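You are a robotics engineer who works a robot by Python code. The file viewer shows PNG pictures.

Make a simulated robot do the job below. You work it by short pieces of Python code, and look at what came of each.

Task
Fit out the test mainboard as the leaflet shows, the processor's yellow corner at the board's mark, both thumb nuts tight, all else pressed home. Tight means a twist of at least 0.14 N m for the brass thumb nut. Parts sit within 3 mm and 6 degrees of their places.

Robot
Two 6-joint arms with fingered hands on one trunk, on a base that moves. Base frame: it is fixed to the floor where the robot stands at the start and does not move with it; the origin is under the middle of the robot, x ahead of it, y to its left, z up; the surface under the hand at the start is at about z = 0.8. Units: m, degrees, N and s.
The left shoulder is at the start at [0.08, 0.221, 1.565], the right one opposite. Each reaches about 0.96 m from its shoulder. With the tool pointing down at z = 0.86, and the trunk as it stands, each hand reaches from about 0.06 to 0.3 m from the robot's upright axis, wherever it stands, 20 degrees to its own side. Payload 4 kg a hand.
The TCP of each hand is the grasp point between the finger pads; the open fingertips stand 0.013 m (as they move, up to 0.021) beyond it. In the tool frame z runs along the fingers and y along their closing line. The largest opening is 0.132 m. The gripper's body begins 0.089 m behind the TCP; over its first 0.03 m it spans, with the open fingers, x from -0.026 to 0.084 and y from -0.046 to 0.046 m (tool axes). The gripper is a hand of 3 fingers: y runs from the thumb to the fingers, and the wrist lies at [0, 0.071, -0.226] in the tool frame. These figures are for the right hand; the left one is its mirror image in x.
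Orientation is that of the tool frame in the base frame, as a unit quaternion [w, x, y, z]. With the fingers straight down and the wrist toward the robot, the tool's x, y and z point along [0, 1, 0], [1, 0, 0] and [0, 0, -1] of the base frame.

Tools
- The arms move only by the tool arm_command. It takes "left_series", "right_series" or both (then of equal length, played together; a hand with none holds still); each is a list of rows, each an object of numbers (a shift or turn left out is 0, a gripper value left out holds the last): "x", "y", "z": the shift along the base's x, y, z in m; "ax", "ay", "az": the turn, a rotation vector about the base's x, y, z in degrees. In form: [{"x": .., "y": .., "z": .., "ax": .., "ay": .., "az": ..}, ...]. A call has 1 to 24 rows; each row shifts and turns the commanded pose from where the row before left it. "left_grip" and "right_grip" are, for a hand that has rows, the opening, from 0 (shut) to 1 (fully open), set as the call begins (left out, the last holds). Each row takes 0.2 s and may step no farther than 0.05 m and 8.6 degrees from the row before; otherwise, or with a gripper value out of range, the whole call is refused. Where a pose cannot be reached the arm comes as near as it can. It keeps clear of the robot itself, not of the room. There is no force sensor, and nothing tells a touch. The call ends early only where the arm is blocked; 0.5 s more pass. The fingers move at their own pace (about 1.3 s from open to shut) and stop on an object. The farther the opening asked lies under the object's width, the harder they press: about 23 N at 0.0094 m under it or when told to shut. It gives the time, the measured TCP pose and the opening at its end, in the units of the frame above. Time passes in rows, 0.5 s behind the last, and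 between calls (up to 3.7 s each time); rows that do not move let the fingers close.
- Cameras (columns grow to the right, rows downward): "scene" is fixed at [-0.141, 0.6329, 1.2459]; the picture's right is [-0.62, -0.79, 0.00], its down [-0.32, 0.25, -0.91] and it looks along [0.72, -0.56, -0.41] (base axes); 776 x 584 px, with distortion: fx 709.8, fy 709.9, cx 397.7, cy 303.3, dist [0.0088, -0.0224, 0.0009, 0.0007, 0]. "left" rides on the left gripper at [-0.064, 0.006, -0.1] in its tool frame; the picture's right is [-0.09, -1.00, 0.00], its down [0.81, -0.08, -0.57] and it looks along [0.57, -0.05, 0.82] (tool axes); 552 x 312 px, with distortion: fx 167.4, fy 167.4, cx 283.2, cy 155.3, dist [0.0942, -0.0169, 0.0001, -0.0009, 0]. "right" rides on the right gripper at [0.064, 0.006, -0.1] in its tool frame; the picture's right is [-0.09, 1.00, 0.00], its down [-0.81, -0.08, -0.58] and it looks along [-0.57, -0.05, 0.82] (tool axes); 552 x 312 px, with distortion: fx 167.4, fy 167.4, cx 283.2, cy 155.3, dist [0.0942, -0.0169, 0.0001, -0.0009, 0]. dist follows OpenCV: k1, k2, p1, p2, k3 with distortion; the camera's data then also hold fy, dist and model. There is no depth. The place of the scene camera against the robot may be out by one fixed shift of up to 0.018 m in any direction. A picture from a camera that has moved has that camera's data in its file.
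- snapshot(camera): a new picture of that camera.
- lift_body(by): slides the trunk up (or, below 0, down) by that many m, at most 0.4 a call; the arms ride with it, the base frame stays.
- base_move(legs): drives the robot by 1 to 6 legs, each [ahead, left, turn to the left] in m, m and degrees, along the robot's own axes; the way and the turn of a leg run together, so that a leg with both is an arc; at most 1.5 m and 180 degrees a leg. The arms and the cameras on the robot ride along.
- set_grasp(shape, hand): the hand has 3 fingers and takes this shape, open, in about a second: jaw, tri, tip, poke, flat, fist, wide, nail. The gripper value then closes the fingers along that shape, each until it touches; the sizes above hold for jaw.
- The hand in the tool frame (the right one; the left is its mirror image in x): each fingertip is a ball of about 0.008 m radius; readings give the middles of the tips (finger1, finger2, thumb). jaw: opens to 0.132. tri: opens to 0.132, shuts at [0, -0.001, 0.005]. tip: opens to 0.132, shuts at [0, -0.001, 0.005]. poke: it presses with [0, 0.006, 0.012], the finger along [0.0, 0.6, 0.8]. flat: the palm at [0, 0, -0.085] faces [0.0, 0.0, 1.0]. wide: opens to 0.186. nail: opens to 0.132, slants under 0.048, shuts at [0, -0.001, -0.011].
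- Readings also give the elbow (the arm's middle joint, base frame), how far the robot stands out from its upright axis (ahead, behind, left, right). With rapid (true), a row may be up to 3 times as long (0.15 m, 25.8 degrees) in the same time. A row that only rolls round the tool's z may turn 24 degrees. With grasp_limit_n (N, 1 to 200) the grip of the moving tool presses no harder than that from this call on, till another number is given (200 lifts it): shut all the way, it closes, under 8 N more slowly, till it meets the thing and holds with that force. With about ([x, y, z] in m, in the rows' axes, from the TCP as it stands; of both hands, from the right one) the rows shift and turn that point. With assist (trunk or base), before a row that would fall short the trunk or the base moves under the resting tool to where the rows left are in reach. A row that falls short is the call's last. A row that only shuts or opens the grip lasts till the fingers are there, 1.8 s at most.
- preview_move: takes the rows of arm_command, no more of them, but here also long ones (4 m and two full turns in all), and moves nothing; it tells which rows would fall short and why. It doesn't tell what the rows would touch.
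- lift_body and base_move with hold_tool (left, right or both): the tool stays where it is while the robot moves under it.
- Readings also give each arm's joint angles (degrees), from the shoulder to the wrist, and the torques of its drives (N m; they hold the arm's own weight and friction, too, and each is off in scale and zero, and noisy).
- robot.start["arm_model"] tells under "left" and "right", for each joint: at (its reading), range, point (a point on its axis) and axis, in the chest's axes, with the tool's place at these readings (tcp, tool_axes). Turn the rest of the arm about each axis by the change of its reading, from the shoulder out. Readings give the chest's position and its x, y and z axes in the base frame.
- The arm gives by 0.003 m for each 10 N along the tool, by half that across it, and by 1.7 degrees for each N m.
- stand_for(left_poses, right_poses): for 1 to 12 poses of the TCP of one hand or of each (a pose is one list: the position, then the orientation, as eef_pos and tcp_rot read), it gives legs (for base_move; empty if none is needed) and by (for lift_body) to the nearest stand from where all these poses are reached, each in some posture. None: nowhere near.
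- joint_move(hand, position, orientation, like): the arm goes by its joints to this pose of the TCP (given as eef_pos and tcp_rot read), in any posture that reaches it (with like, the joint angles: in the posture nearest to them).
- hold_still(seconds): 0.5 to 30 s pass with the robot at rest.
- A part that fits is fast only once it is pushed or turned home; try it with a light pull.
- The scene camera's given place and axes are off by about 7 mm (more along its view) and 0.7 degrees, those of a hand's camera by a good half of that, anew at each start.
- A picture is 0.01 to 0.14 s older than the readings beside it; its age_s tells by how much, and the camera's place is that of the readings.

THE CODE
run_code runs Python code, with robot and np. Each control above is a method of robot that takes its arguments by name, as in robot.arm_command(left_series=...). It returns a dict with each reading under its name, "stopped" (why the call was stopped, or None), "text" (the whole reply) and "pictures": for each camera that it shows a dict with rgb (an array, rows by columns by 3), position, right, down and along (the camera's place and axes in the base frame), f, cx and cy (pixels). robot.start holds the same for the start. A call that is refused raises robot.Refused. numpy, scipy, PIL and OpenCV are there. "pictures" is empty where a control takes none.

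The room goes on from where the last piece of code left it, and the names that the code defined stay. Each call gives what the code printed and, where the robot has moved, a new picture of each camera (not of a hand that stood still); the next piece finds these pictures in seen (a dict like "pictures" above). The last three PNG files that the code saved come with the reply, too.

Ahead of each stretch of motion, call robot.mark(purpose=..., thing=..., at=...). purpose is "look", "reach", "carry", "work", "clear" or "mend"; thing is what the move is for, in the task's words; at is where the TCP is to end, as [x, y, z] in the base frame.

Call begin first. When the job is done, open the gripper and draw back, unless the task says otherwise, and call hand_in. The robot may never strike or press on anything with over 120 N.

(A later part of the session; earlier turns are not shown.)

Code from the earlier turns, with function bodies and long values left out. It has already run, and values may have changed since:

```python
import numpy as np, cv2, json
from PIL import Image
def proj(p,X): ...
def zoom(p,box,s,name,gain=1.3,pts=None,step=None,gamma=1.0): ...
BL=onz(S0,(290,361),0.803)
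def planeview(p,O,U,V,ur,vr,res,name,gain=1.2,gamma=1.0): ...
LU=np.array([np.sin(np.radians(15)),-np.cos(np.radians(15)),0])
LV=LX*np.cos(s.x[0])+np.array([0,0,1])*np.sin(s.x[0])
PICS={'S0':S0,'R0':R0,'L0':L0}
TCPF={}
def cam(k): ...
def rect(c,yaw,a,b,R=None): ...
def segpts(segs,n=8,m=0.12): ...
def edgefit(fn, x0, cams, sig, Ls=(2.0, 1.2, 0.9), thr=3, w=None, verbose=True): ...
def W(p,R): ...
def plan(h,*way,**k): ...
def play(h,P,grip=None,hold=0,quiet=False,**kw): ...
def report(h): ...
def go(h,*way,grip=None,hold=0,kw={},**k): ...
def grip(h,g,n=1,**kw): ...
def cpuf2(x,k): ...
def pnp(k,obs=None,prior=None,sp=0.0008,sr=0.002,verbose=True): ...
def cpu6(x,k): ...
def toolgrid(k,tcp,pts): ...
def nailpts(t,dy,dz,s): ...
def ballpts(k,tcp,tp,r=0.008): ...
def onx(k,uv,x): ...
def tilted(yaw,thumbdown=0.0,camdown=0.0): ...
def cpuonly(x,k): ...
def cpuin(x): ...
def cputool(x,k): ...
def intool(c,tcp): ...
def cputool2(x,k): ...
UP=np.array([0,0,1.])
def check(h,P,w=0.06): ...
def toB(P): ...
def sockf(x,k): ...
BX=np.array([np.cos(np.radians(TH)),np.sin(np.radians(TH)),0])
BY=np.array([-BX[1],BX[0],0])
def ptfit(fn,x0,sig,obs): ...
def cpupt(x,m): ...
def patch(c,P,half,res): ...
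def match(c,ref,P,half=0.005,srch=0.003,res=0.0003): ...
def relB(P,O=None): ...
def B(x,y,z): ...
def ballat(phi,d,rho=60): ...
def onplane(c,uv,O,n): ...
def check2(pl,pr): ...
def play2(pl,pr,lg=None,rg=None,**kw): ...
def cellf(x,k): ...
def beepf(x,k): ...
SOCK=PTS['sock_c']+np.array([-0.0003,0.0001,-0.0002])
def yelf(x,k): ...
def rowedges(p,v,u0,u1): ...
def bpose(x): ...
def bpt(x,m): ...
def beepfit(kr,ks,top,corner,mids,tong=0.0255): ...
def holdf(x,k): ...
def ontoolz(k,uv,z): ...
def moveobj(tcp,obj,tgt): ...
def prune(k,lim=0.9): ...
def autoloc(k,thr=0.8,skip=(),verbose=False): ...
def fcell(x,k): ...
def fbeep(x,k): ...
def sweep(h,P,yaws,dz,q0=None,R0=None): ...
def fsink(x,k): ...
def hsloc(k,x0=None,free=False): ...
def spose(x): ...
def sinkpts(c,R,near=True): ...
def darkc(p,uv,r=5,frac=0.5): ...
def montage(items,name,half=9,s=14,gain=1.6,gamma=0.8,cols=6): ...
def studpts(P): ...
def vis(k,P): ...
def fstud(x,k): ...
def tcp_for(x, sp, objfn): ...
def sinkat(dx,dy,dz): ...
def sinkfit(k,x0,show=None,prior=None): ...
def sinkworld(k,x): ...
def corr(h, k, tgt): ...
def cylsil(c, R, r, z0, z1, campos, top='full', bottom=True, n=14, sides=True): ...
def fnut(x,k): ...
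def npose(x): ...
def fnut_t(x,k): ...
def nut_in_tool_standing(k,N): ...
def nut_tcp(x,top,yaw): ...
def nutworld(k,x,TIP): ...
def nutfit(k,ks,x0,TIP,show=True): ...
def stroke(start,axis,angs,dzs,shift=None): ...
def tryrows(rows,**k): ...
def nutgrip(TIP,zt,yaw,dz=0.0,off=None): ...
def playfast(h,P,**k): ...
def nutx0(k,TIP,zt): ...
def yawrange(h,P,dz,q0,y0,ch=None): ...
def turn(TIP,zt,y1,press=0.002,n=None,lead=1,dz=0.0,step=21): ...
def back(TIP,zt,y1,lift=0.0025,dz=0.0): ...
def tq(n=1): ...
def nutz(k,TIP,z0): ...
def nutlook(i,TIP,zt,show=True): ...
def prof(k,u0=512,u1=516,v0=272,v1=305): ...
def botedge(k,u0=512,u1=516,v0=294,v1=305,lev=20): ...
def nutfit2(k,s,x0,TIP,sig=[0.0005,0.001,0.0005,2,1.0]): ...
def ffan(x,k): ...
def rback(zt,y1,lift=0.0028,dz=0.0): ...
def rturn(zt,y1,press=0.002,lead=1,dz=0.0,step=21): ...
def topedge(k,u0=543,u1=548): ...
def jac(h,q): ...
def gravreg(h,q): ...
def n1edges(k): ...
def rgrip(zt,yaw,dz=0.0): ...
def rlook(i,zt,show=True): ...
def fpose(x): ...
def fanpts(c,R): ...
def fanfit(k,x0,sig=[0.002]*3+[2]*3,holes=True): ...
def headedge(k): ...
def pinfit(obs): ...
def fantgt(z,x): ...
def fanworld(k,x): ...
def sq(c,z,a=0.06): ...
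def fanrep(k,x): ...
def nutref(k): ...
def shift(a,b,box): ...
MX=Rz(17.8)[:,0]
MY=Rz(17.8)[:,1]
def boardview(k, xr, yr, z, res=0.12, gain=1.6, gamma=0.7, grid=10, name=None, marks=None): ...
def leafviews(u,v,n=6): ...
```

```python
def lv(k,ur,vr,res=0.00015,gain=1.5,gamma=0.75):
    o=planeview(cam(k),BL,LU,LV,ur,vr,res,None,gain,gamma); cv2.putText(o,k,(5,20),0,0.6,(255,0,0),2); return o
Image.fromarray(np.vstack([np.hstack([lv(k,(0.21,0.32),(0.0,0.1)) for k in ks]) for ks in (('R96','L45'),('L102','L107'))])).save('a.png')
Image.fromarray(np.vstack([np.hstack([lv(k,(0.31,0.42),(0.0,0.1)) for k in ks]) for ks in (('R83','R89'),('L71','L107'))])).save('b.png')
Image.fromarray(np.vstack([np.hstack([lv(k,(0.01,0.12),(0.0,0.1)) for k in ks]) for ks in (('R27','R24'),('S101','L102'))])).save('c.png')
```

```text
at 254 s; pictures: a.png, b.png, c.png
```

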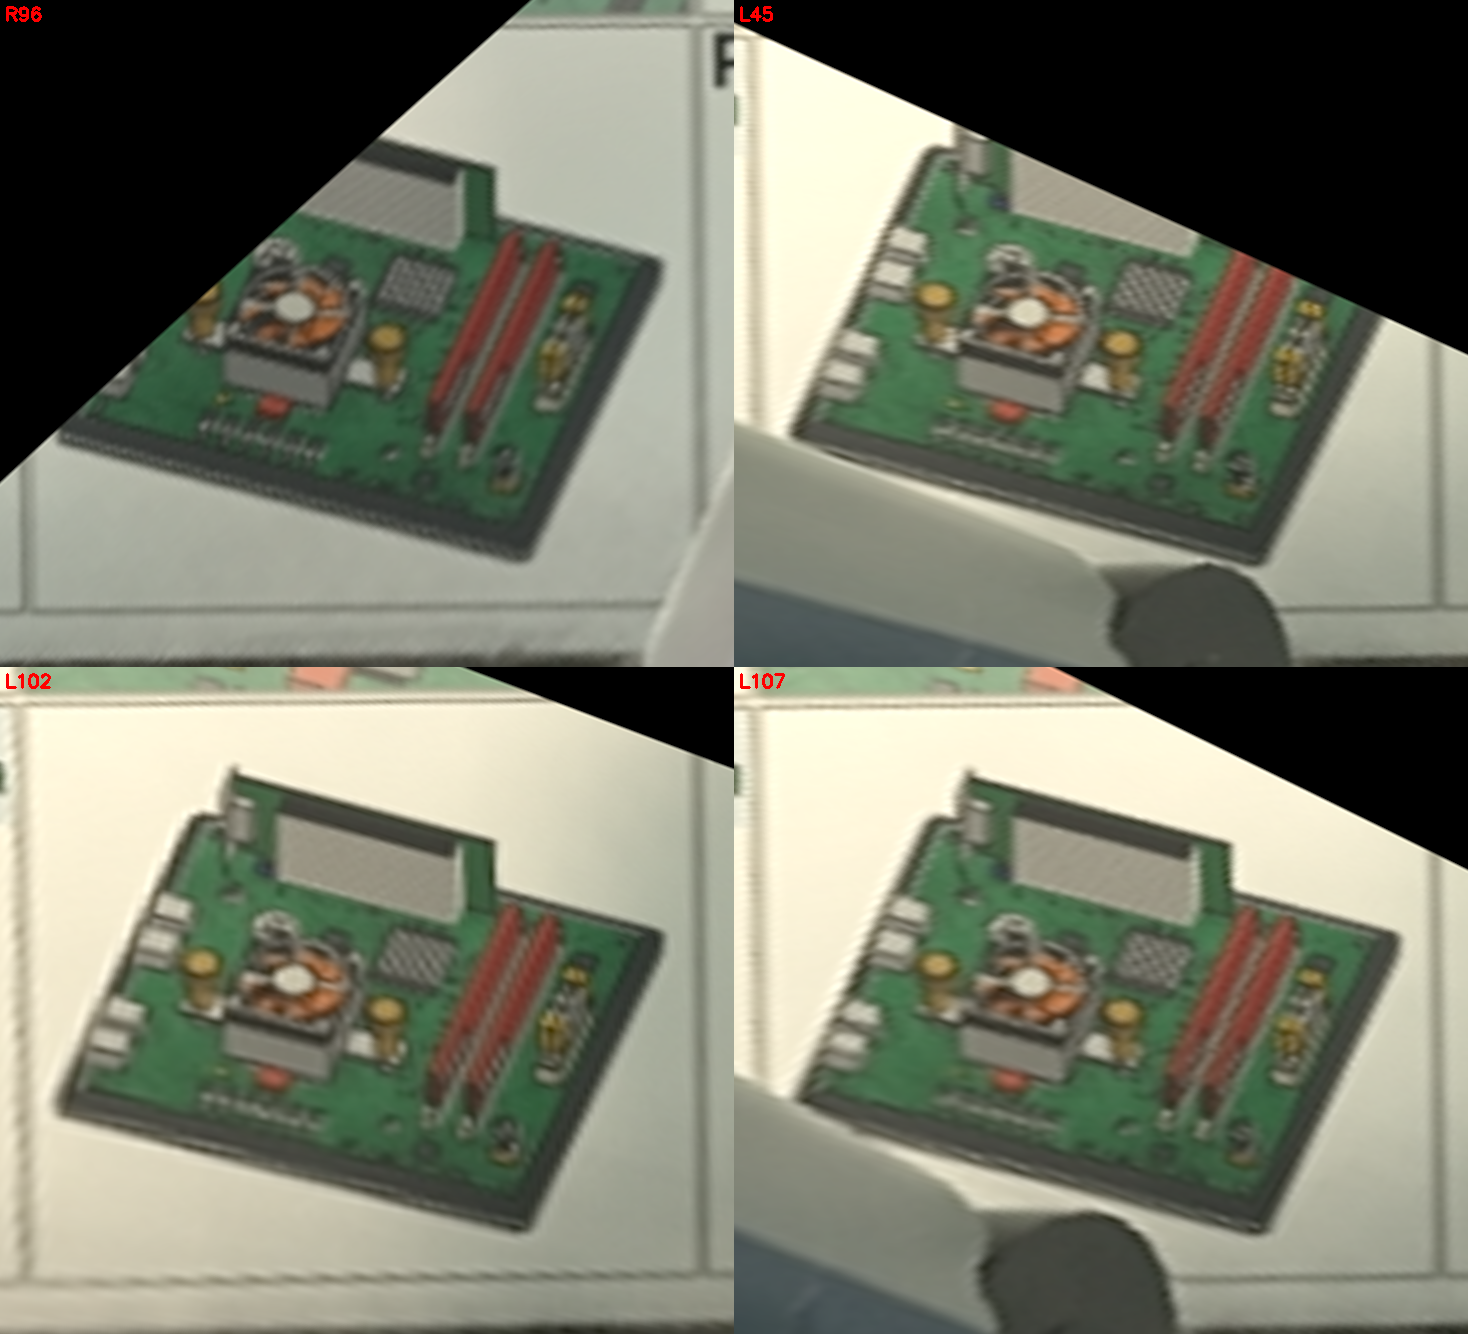

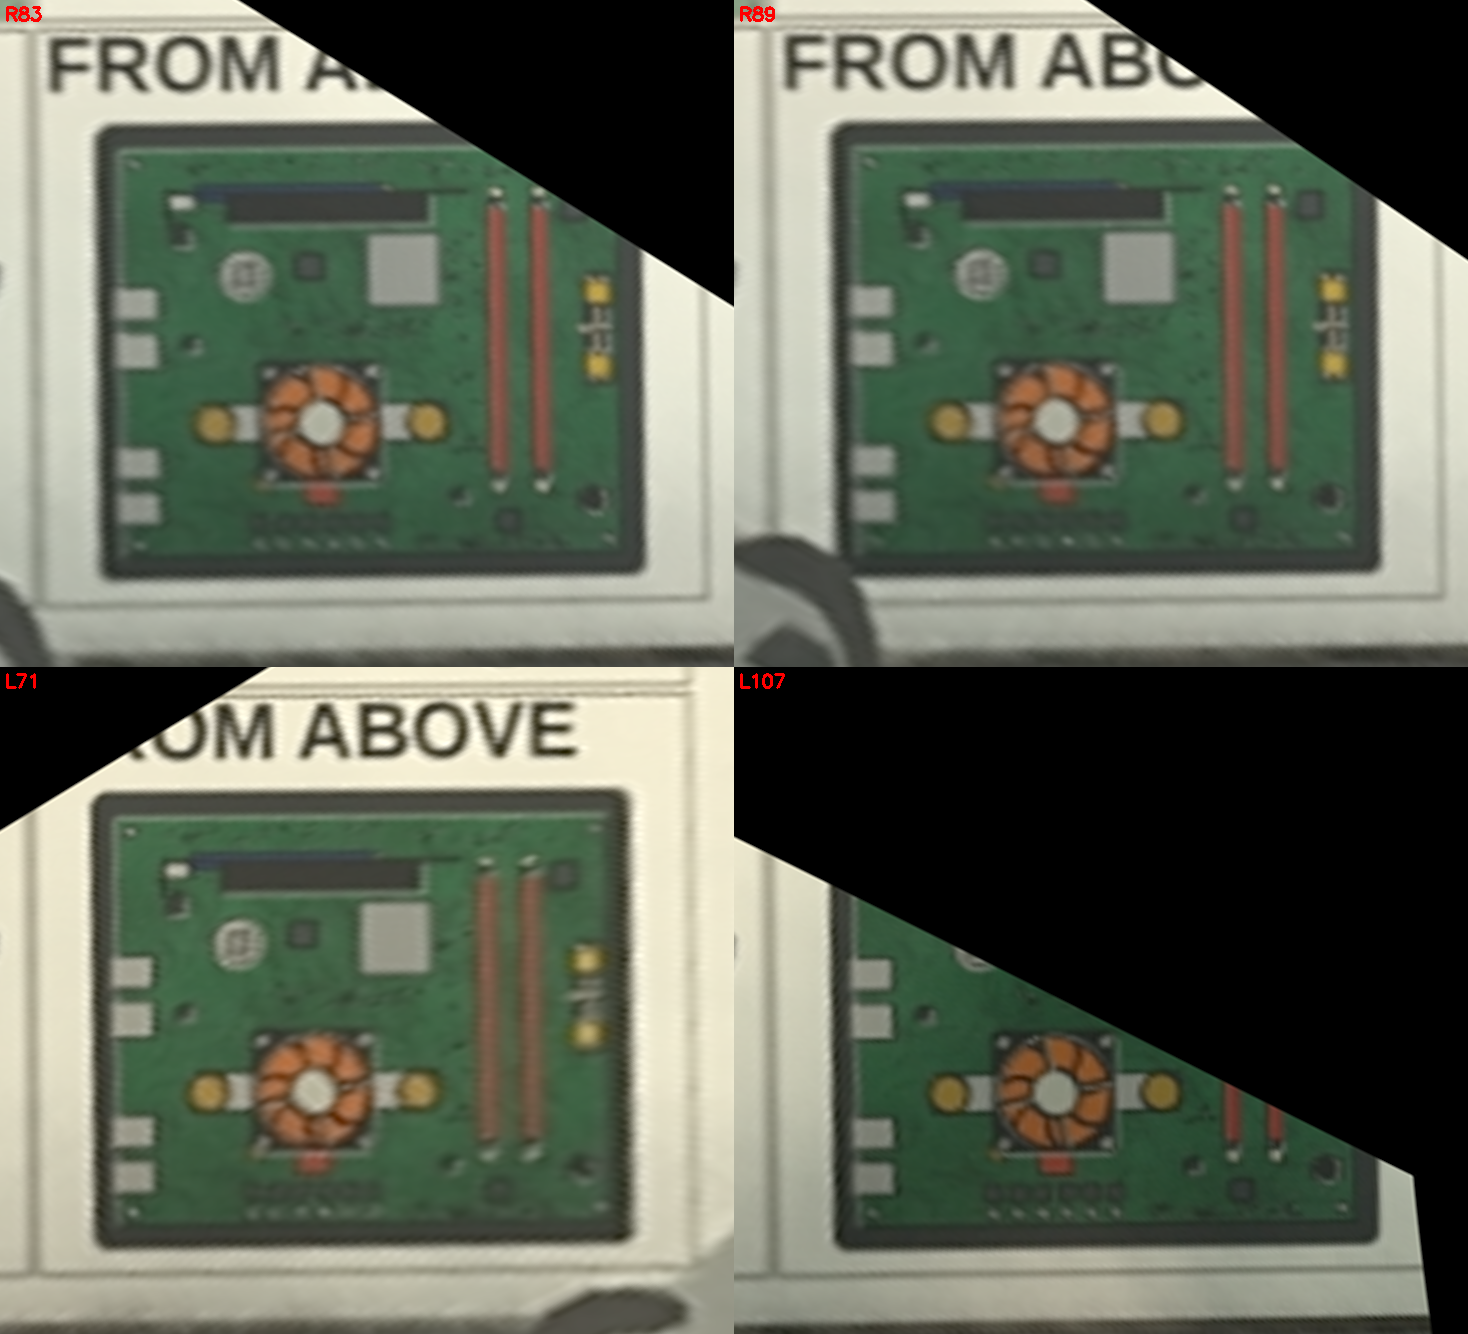

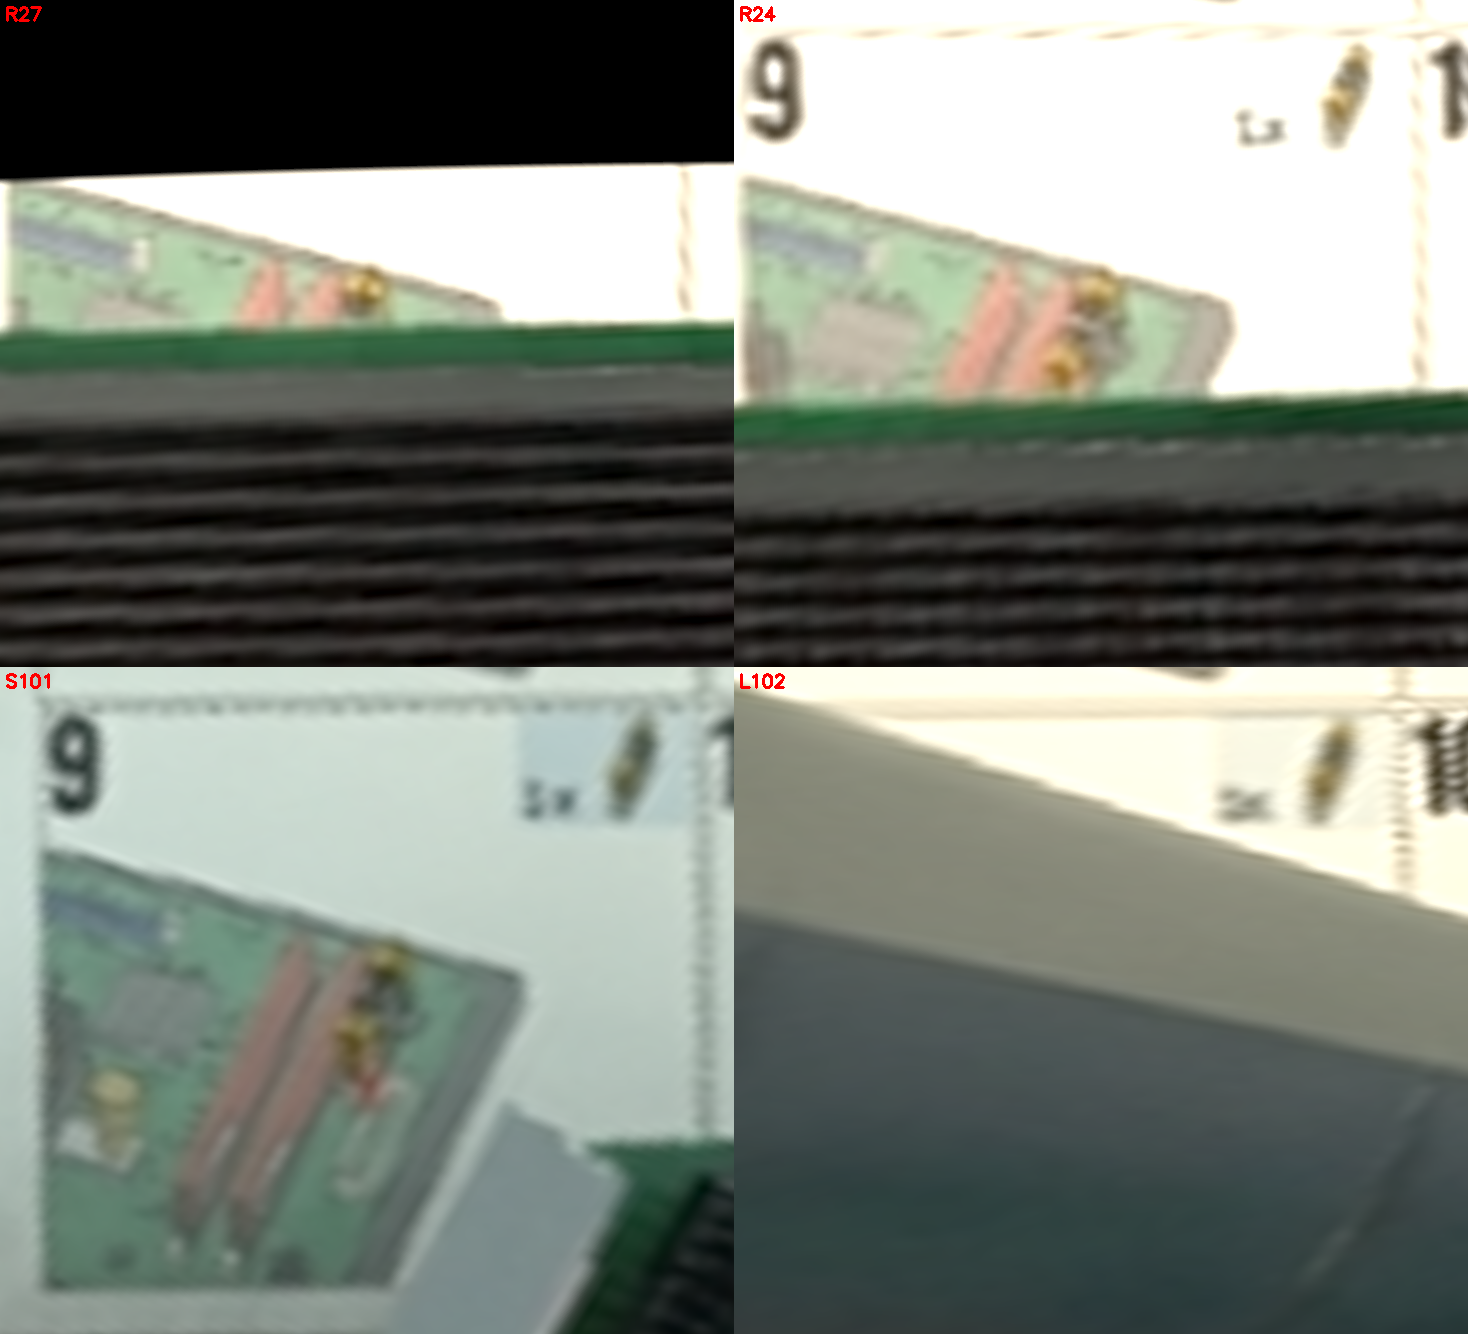

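```python
def around2(k,P,name,pad=8,gain=1.5,size=1400,gamma=0.8,pts=None):
    c=cam(k); uv=proj(c,P); H,Wd=c['rgb'].shape[:2]
    x0,y0=np.clip(uv.min(0)-pad,0,[Wd-10,H-10]).astype(int); x1,y1=np.clip(uv.max(0)+pad,[x0+10,y0+10],[Wd,H]).astype(int)
    s=min(16,max(2,int(size/max(x1-x0,y1-y0)))); zoom(c,(x0,y0,x1,y1),s,name,gain,None if pts is None else proj(c,pts),gamma=gamma)
box3=np.array([[0.40,0.01,0.80],[0.55,0.03,0.80],[0.51,0.18,0.84],[0.37,0.15,0.80],[0.55,0.03,0.84],[0.37,0.15,0.845]])
around2('L47',box3,'a.png'); around2('L36',box3,'b.png'); around2('L101',box3,'c.png')
```

```text
at 254 s; pictures: a.png, b.png, c.png
```

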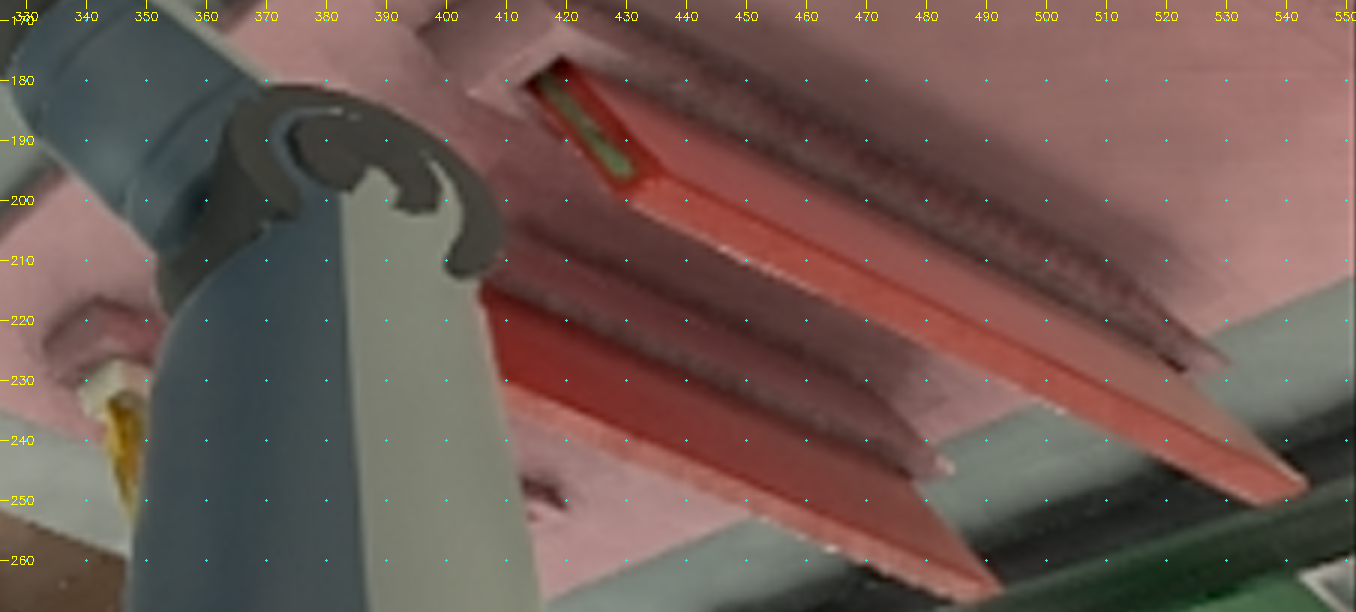

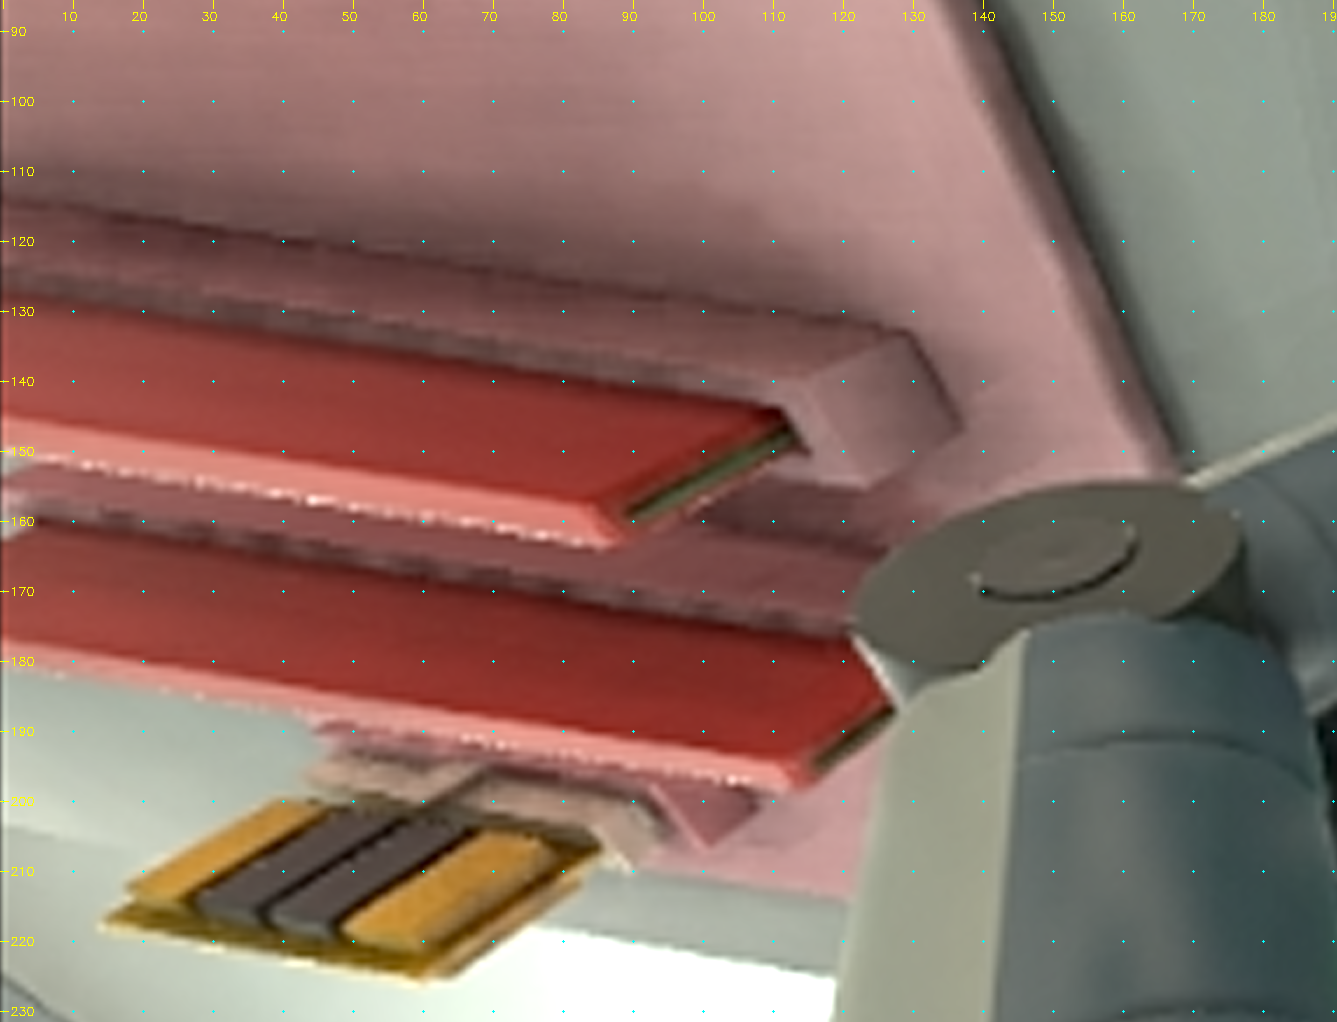

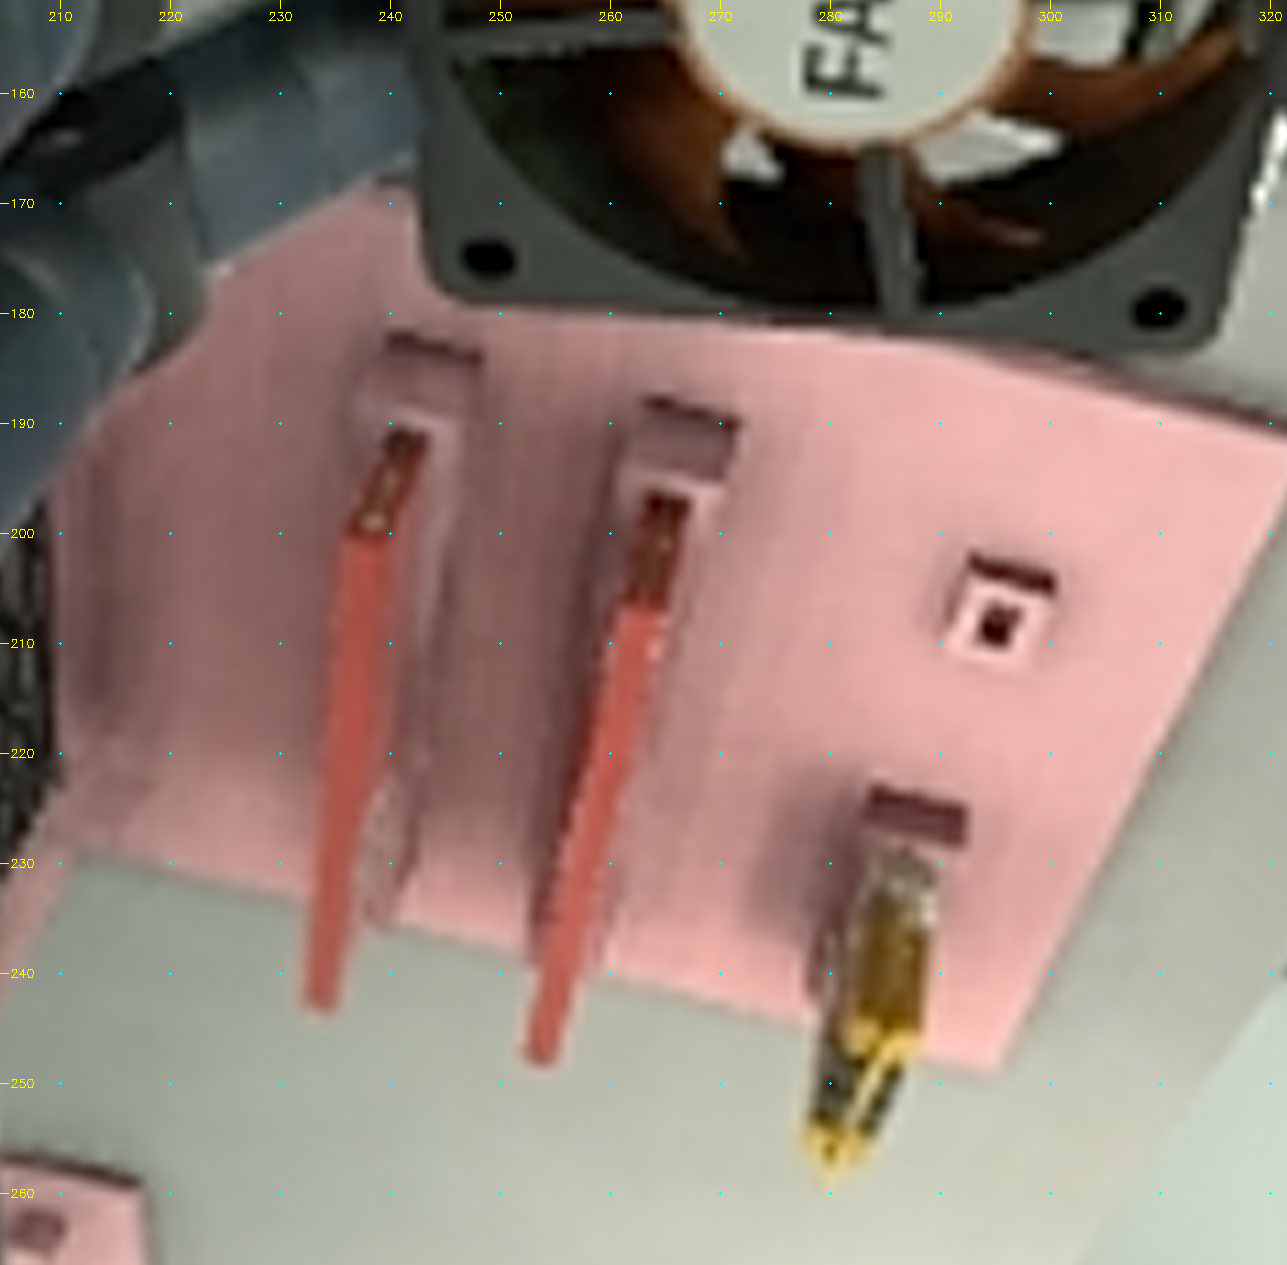

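```python
MO=np.array([0.395,-0.007,0.0])
def Mp(x,y,z): return MO+1e-3*(x*MX+y*MY)+z*UP
def relM(P): P=np.atleast_2d(P)-MO; return np.round(np.c_[P@MX*1e3,P@MY*1e3,P[:,2]*1e3],2)
def matview(k,xr,yr,z,res=0.2,gain=1.4,gamma=0.8,grid=10,marks=None):
    # picture: up = +MX (far), left = +MY
    o=planeview(cam(k),MO+z*UP,-MY,MX,(-yr[1]*1e-3,-yr[0]*1e-3),np.array(xr)*1e-3,res*1e-3,None,gain,gamma)
    for y in np.arange(np.ceil(yr[0]/grid)*grid,yr[1],grid):
        X=int(round((yr[1]-y)/res)); cv2.putText(o,'%d'%y,(X-10,12),0,0.4,(255,255,0),1)
        for x in np.arange(np.ceil(xr[0]/grid)*grid,xr[1],grid): cv2.circle(o,(X,int(round((xr[1]-x)/res))),1,(0,255,255),-1)
    for x in np.arange(np.ceil(xr[0]/grid)*grid,xr[1],grid): cv2.putText(o,'%d'%x,(2,int(round((xr[1]-x)/res))+4),0,0.4,(255,255,0),1)
    cv2.putText(o,k,(40,30),0,0.6,(255,255,255),1)
    if marks is not None:
        for x,y in marks: cv2.drawMarker(o,(int(round((yr[1]-y)/res)),int(round((xr[1]-x)/res))),(255,0,255),cv2.MARKER_CROSS,9,1)
    return o
Image.fromarray(np.vstack([np.hstack([matview(k,(20,210),(0,200),0.835,res=0.27) for k in ks]) for ks in (('S101','L101'),('R25','L36'))])).save('a.png')
```

```text
at 254 s; pictures: a.png
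```

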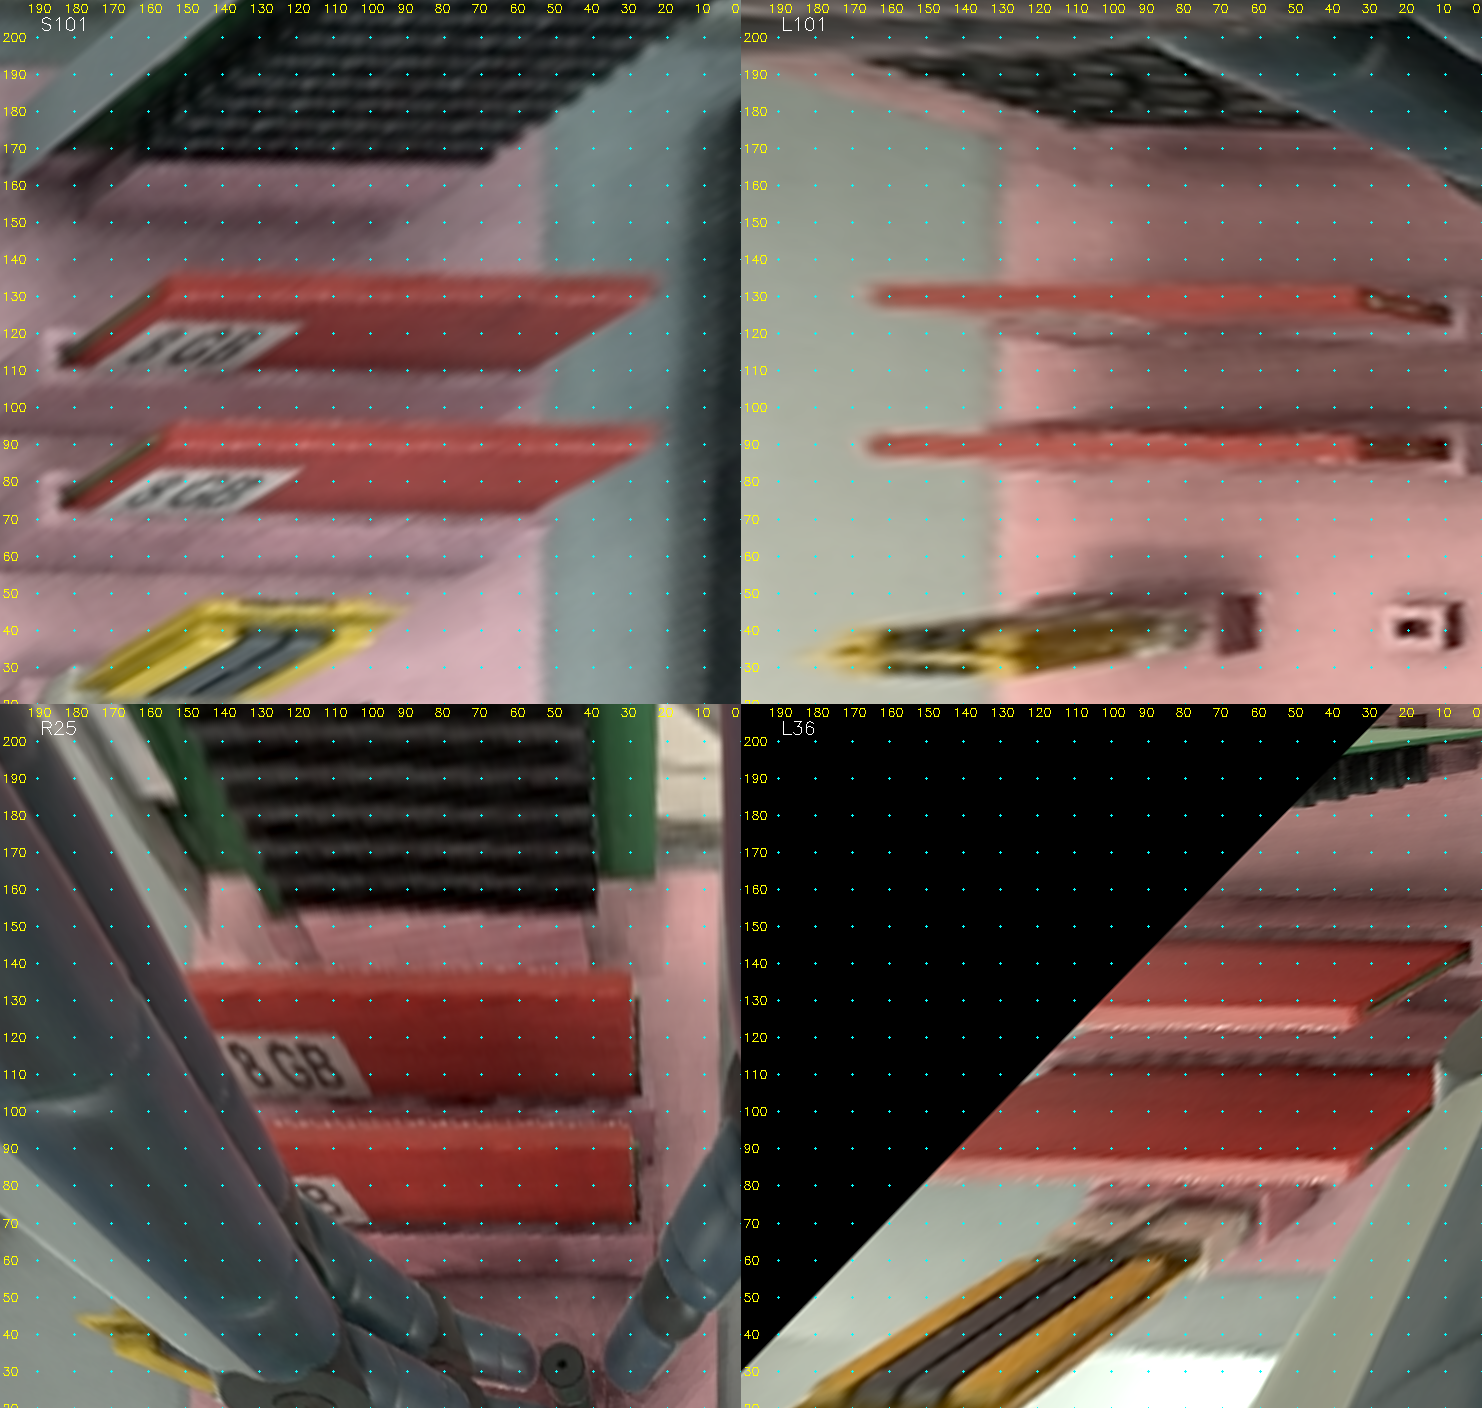

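```python
def stk(x,i):  # x: x1,x2,yc,L,T,ztop,dyaw
    c=Mp(x[i],x[2],x[5]); return rect(c,17.8+x[6],x[4]*1e-3,x[3]*1e-3)   # left(+y), near(-x), right(-y), far(+x)
def sub(seg,a,b): A,B_=seg; return (A+(B_-A)*a,A+(B_-A)*b)
def fn(x,k):
    segs=[]
    for i in (0,1):
        l,n,r,f=stk(x,i)
        if k in('L101','L102'): segs+=[sub(n,0.5,1) if i==1 else n,f]
        if k=='R25': segs+=[sub(f,0.05,0.6)]
        if k=='L36': segs+=[sub(n,0.55,1),sub(f,0,0.45)]
        if k=='S101': segs+=[f]
    P,T=segpts(segs,n=10,m=0.06)
    ends=[]
    for i in (0,1):
        l,n,r,f=stk(x,i)
        if k in('L101','L102'): ends+=[l,r]
        if k=='R25': ends+=[r]
        if k=='S101': ends+=[r]
    if ends: P2,T2=segpts(ends,n=3,m=0.3); P=np.vstack([P,P2]); T=np.vstack([T,T2])
    return P,T
xs=edgefit(fn,[89.7,129.7,93.5,130,6.4,0.8385,0],{k:cam(k) for k in('L101','L102','R25','L36','S101')},[3,3,3,3,1,0.003,1],Ls=(2.5,1.5,1.0))
cor=np.array([s[0] for i in(0,1) for s in stk(xs,i)])
around2('L101',cor,'a.png',pts=cor); around2('S101',cor,'b.png',pts=cor,pad=25); around2('L47',cor,'c.png',pts=cor)
```

```text
fit [89.38067, 128.95838, 93.24629, 127.87088, 6.05302, 0.83846, -0.2062] sd [0.0688, 0.06838, 0.18699, 0.36825, 0.0949, 4e-05, 0.07919] rms px 0.26 {'L101': '52/52', 'L102': '52/52', 'R25': '26/26', 'L36': '40/40', 'S101': '26/26'}
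at 254 s; pictures: a.png, b.png, c.png
```

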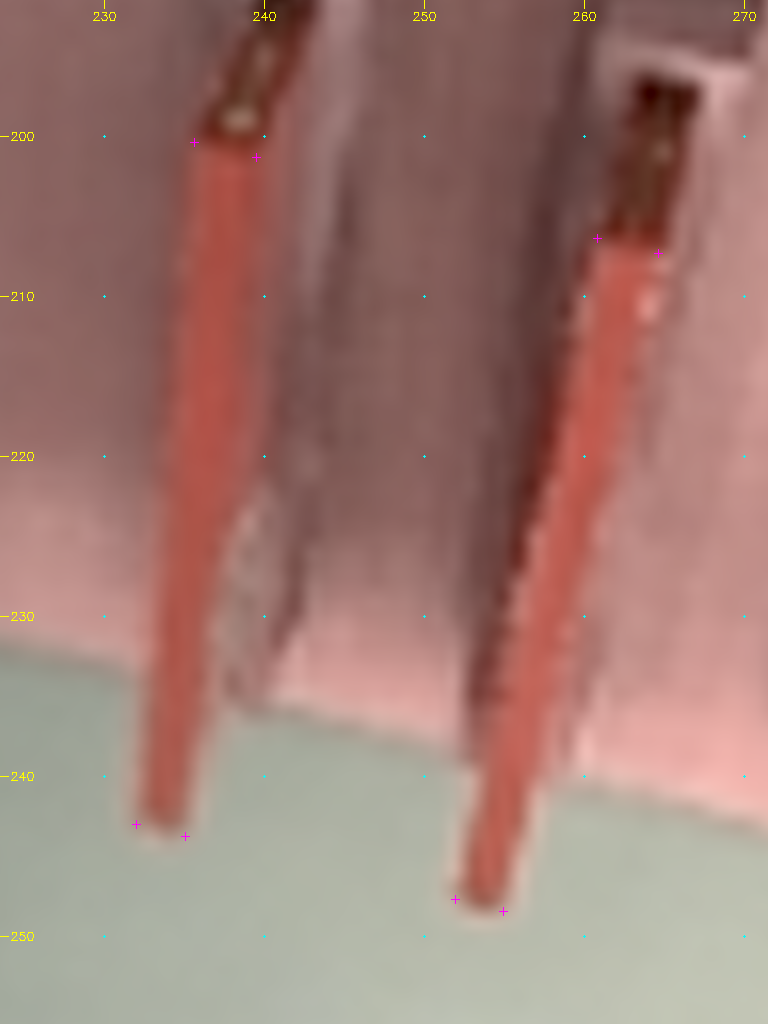

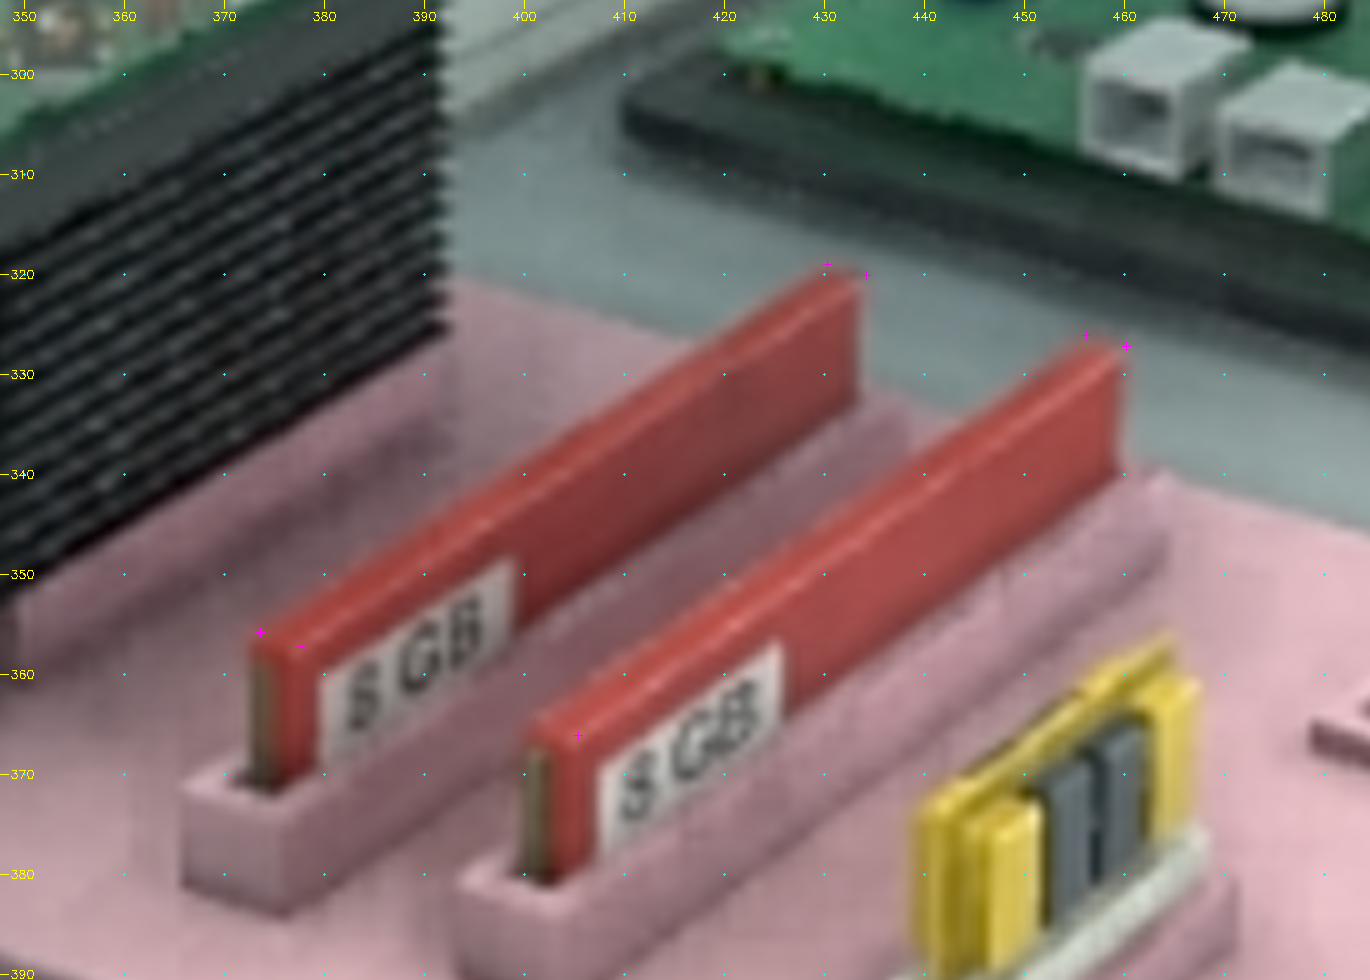

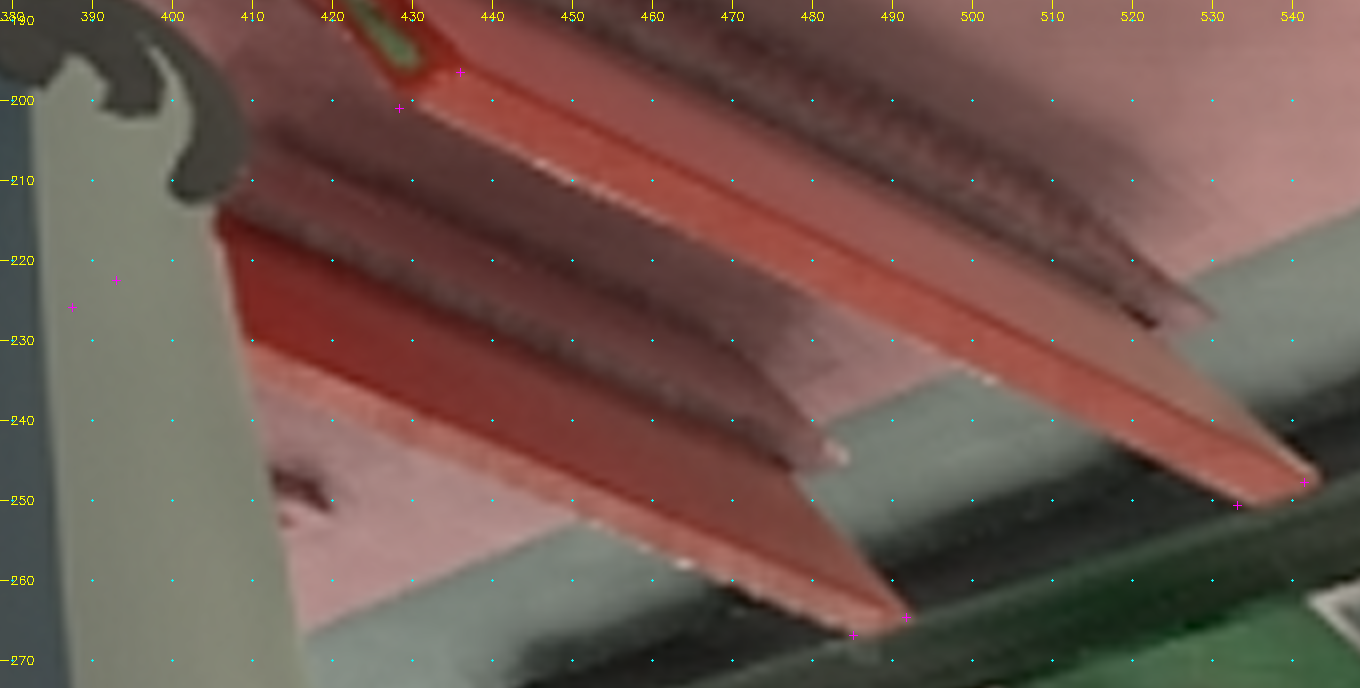

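```python
boxg=np.array([Mp(x,y,z) for x in(165,215) for y in(10,185) for z in(0.80,0.88)])
around2('S101',boxg,'a.png',gain=1.8,gamma=0.7); around2('L47',boxg,'b.png',gain=1.8,gamma=0.7); around2('L36',boxg,'c.png',gain=1.8,gamma=0.7)
```

```text
at 254 s; pictures: a.png, b.png, c.png
```

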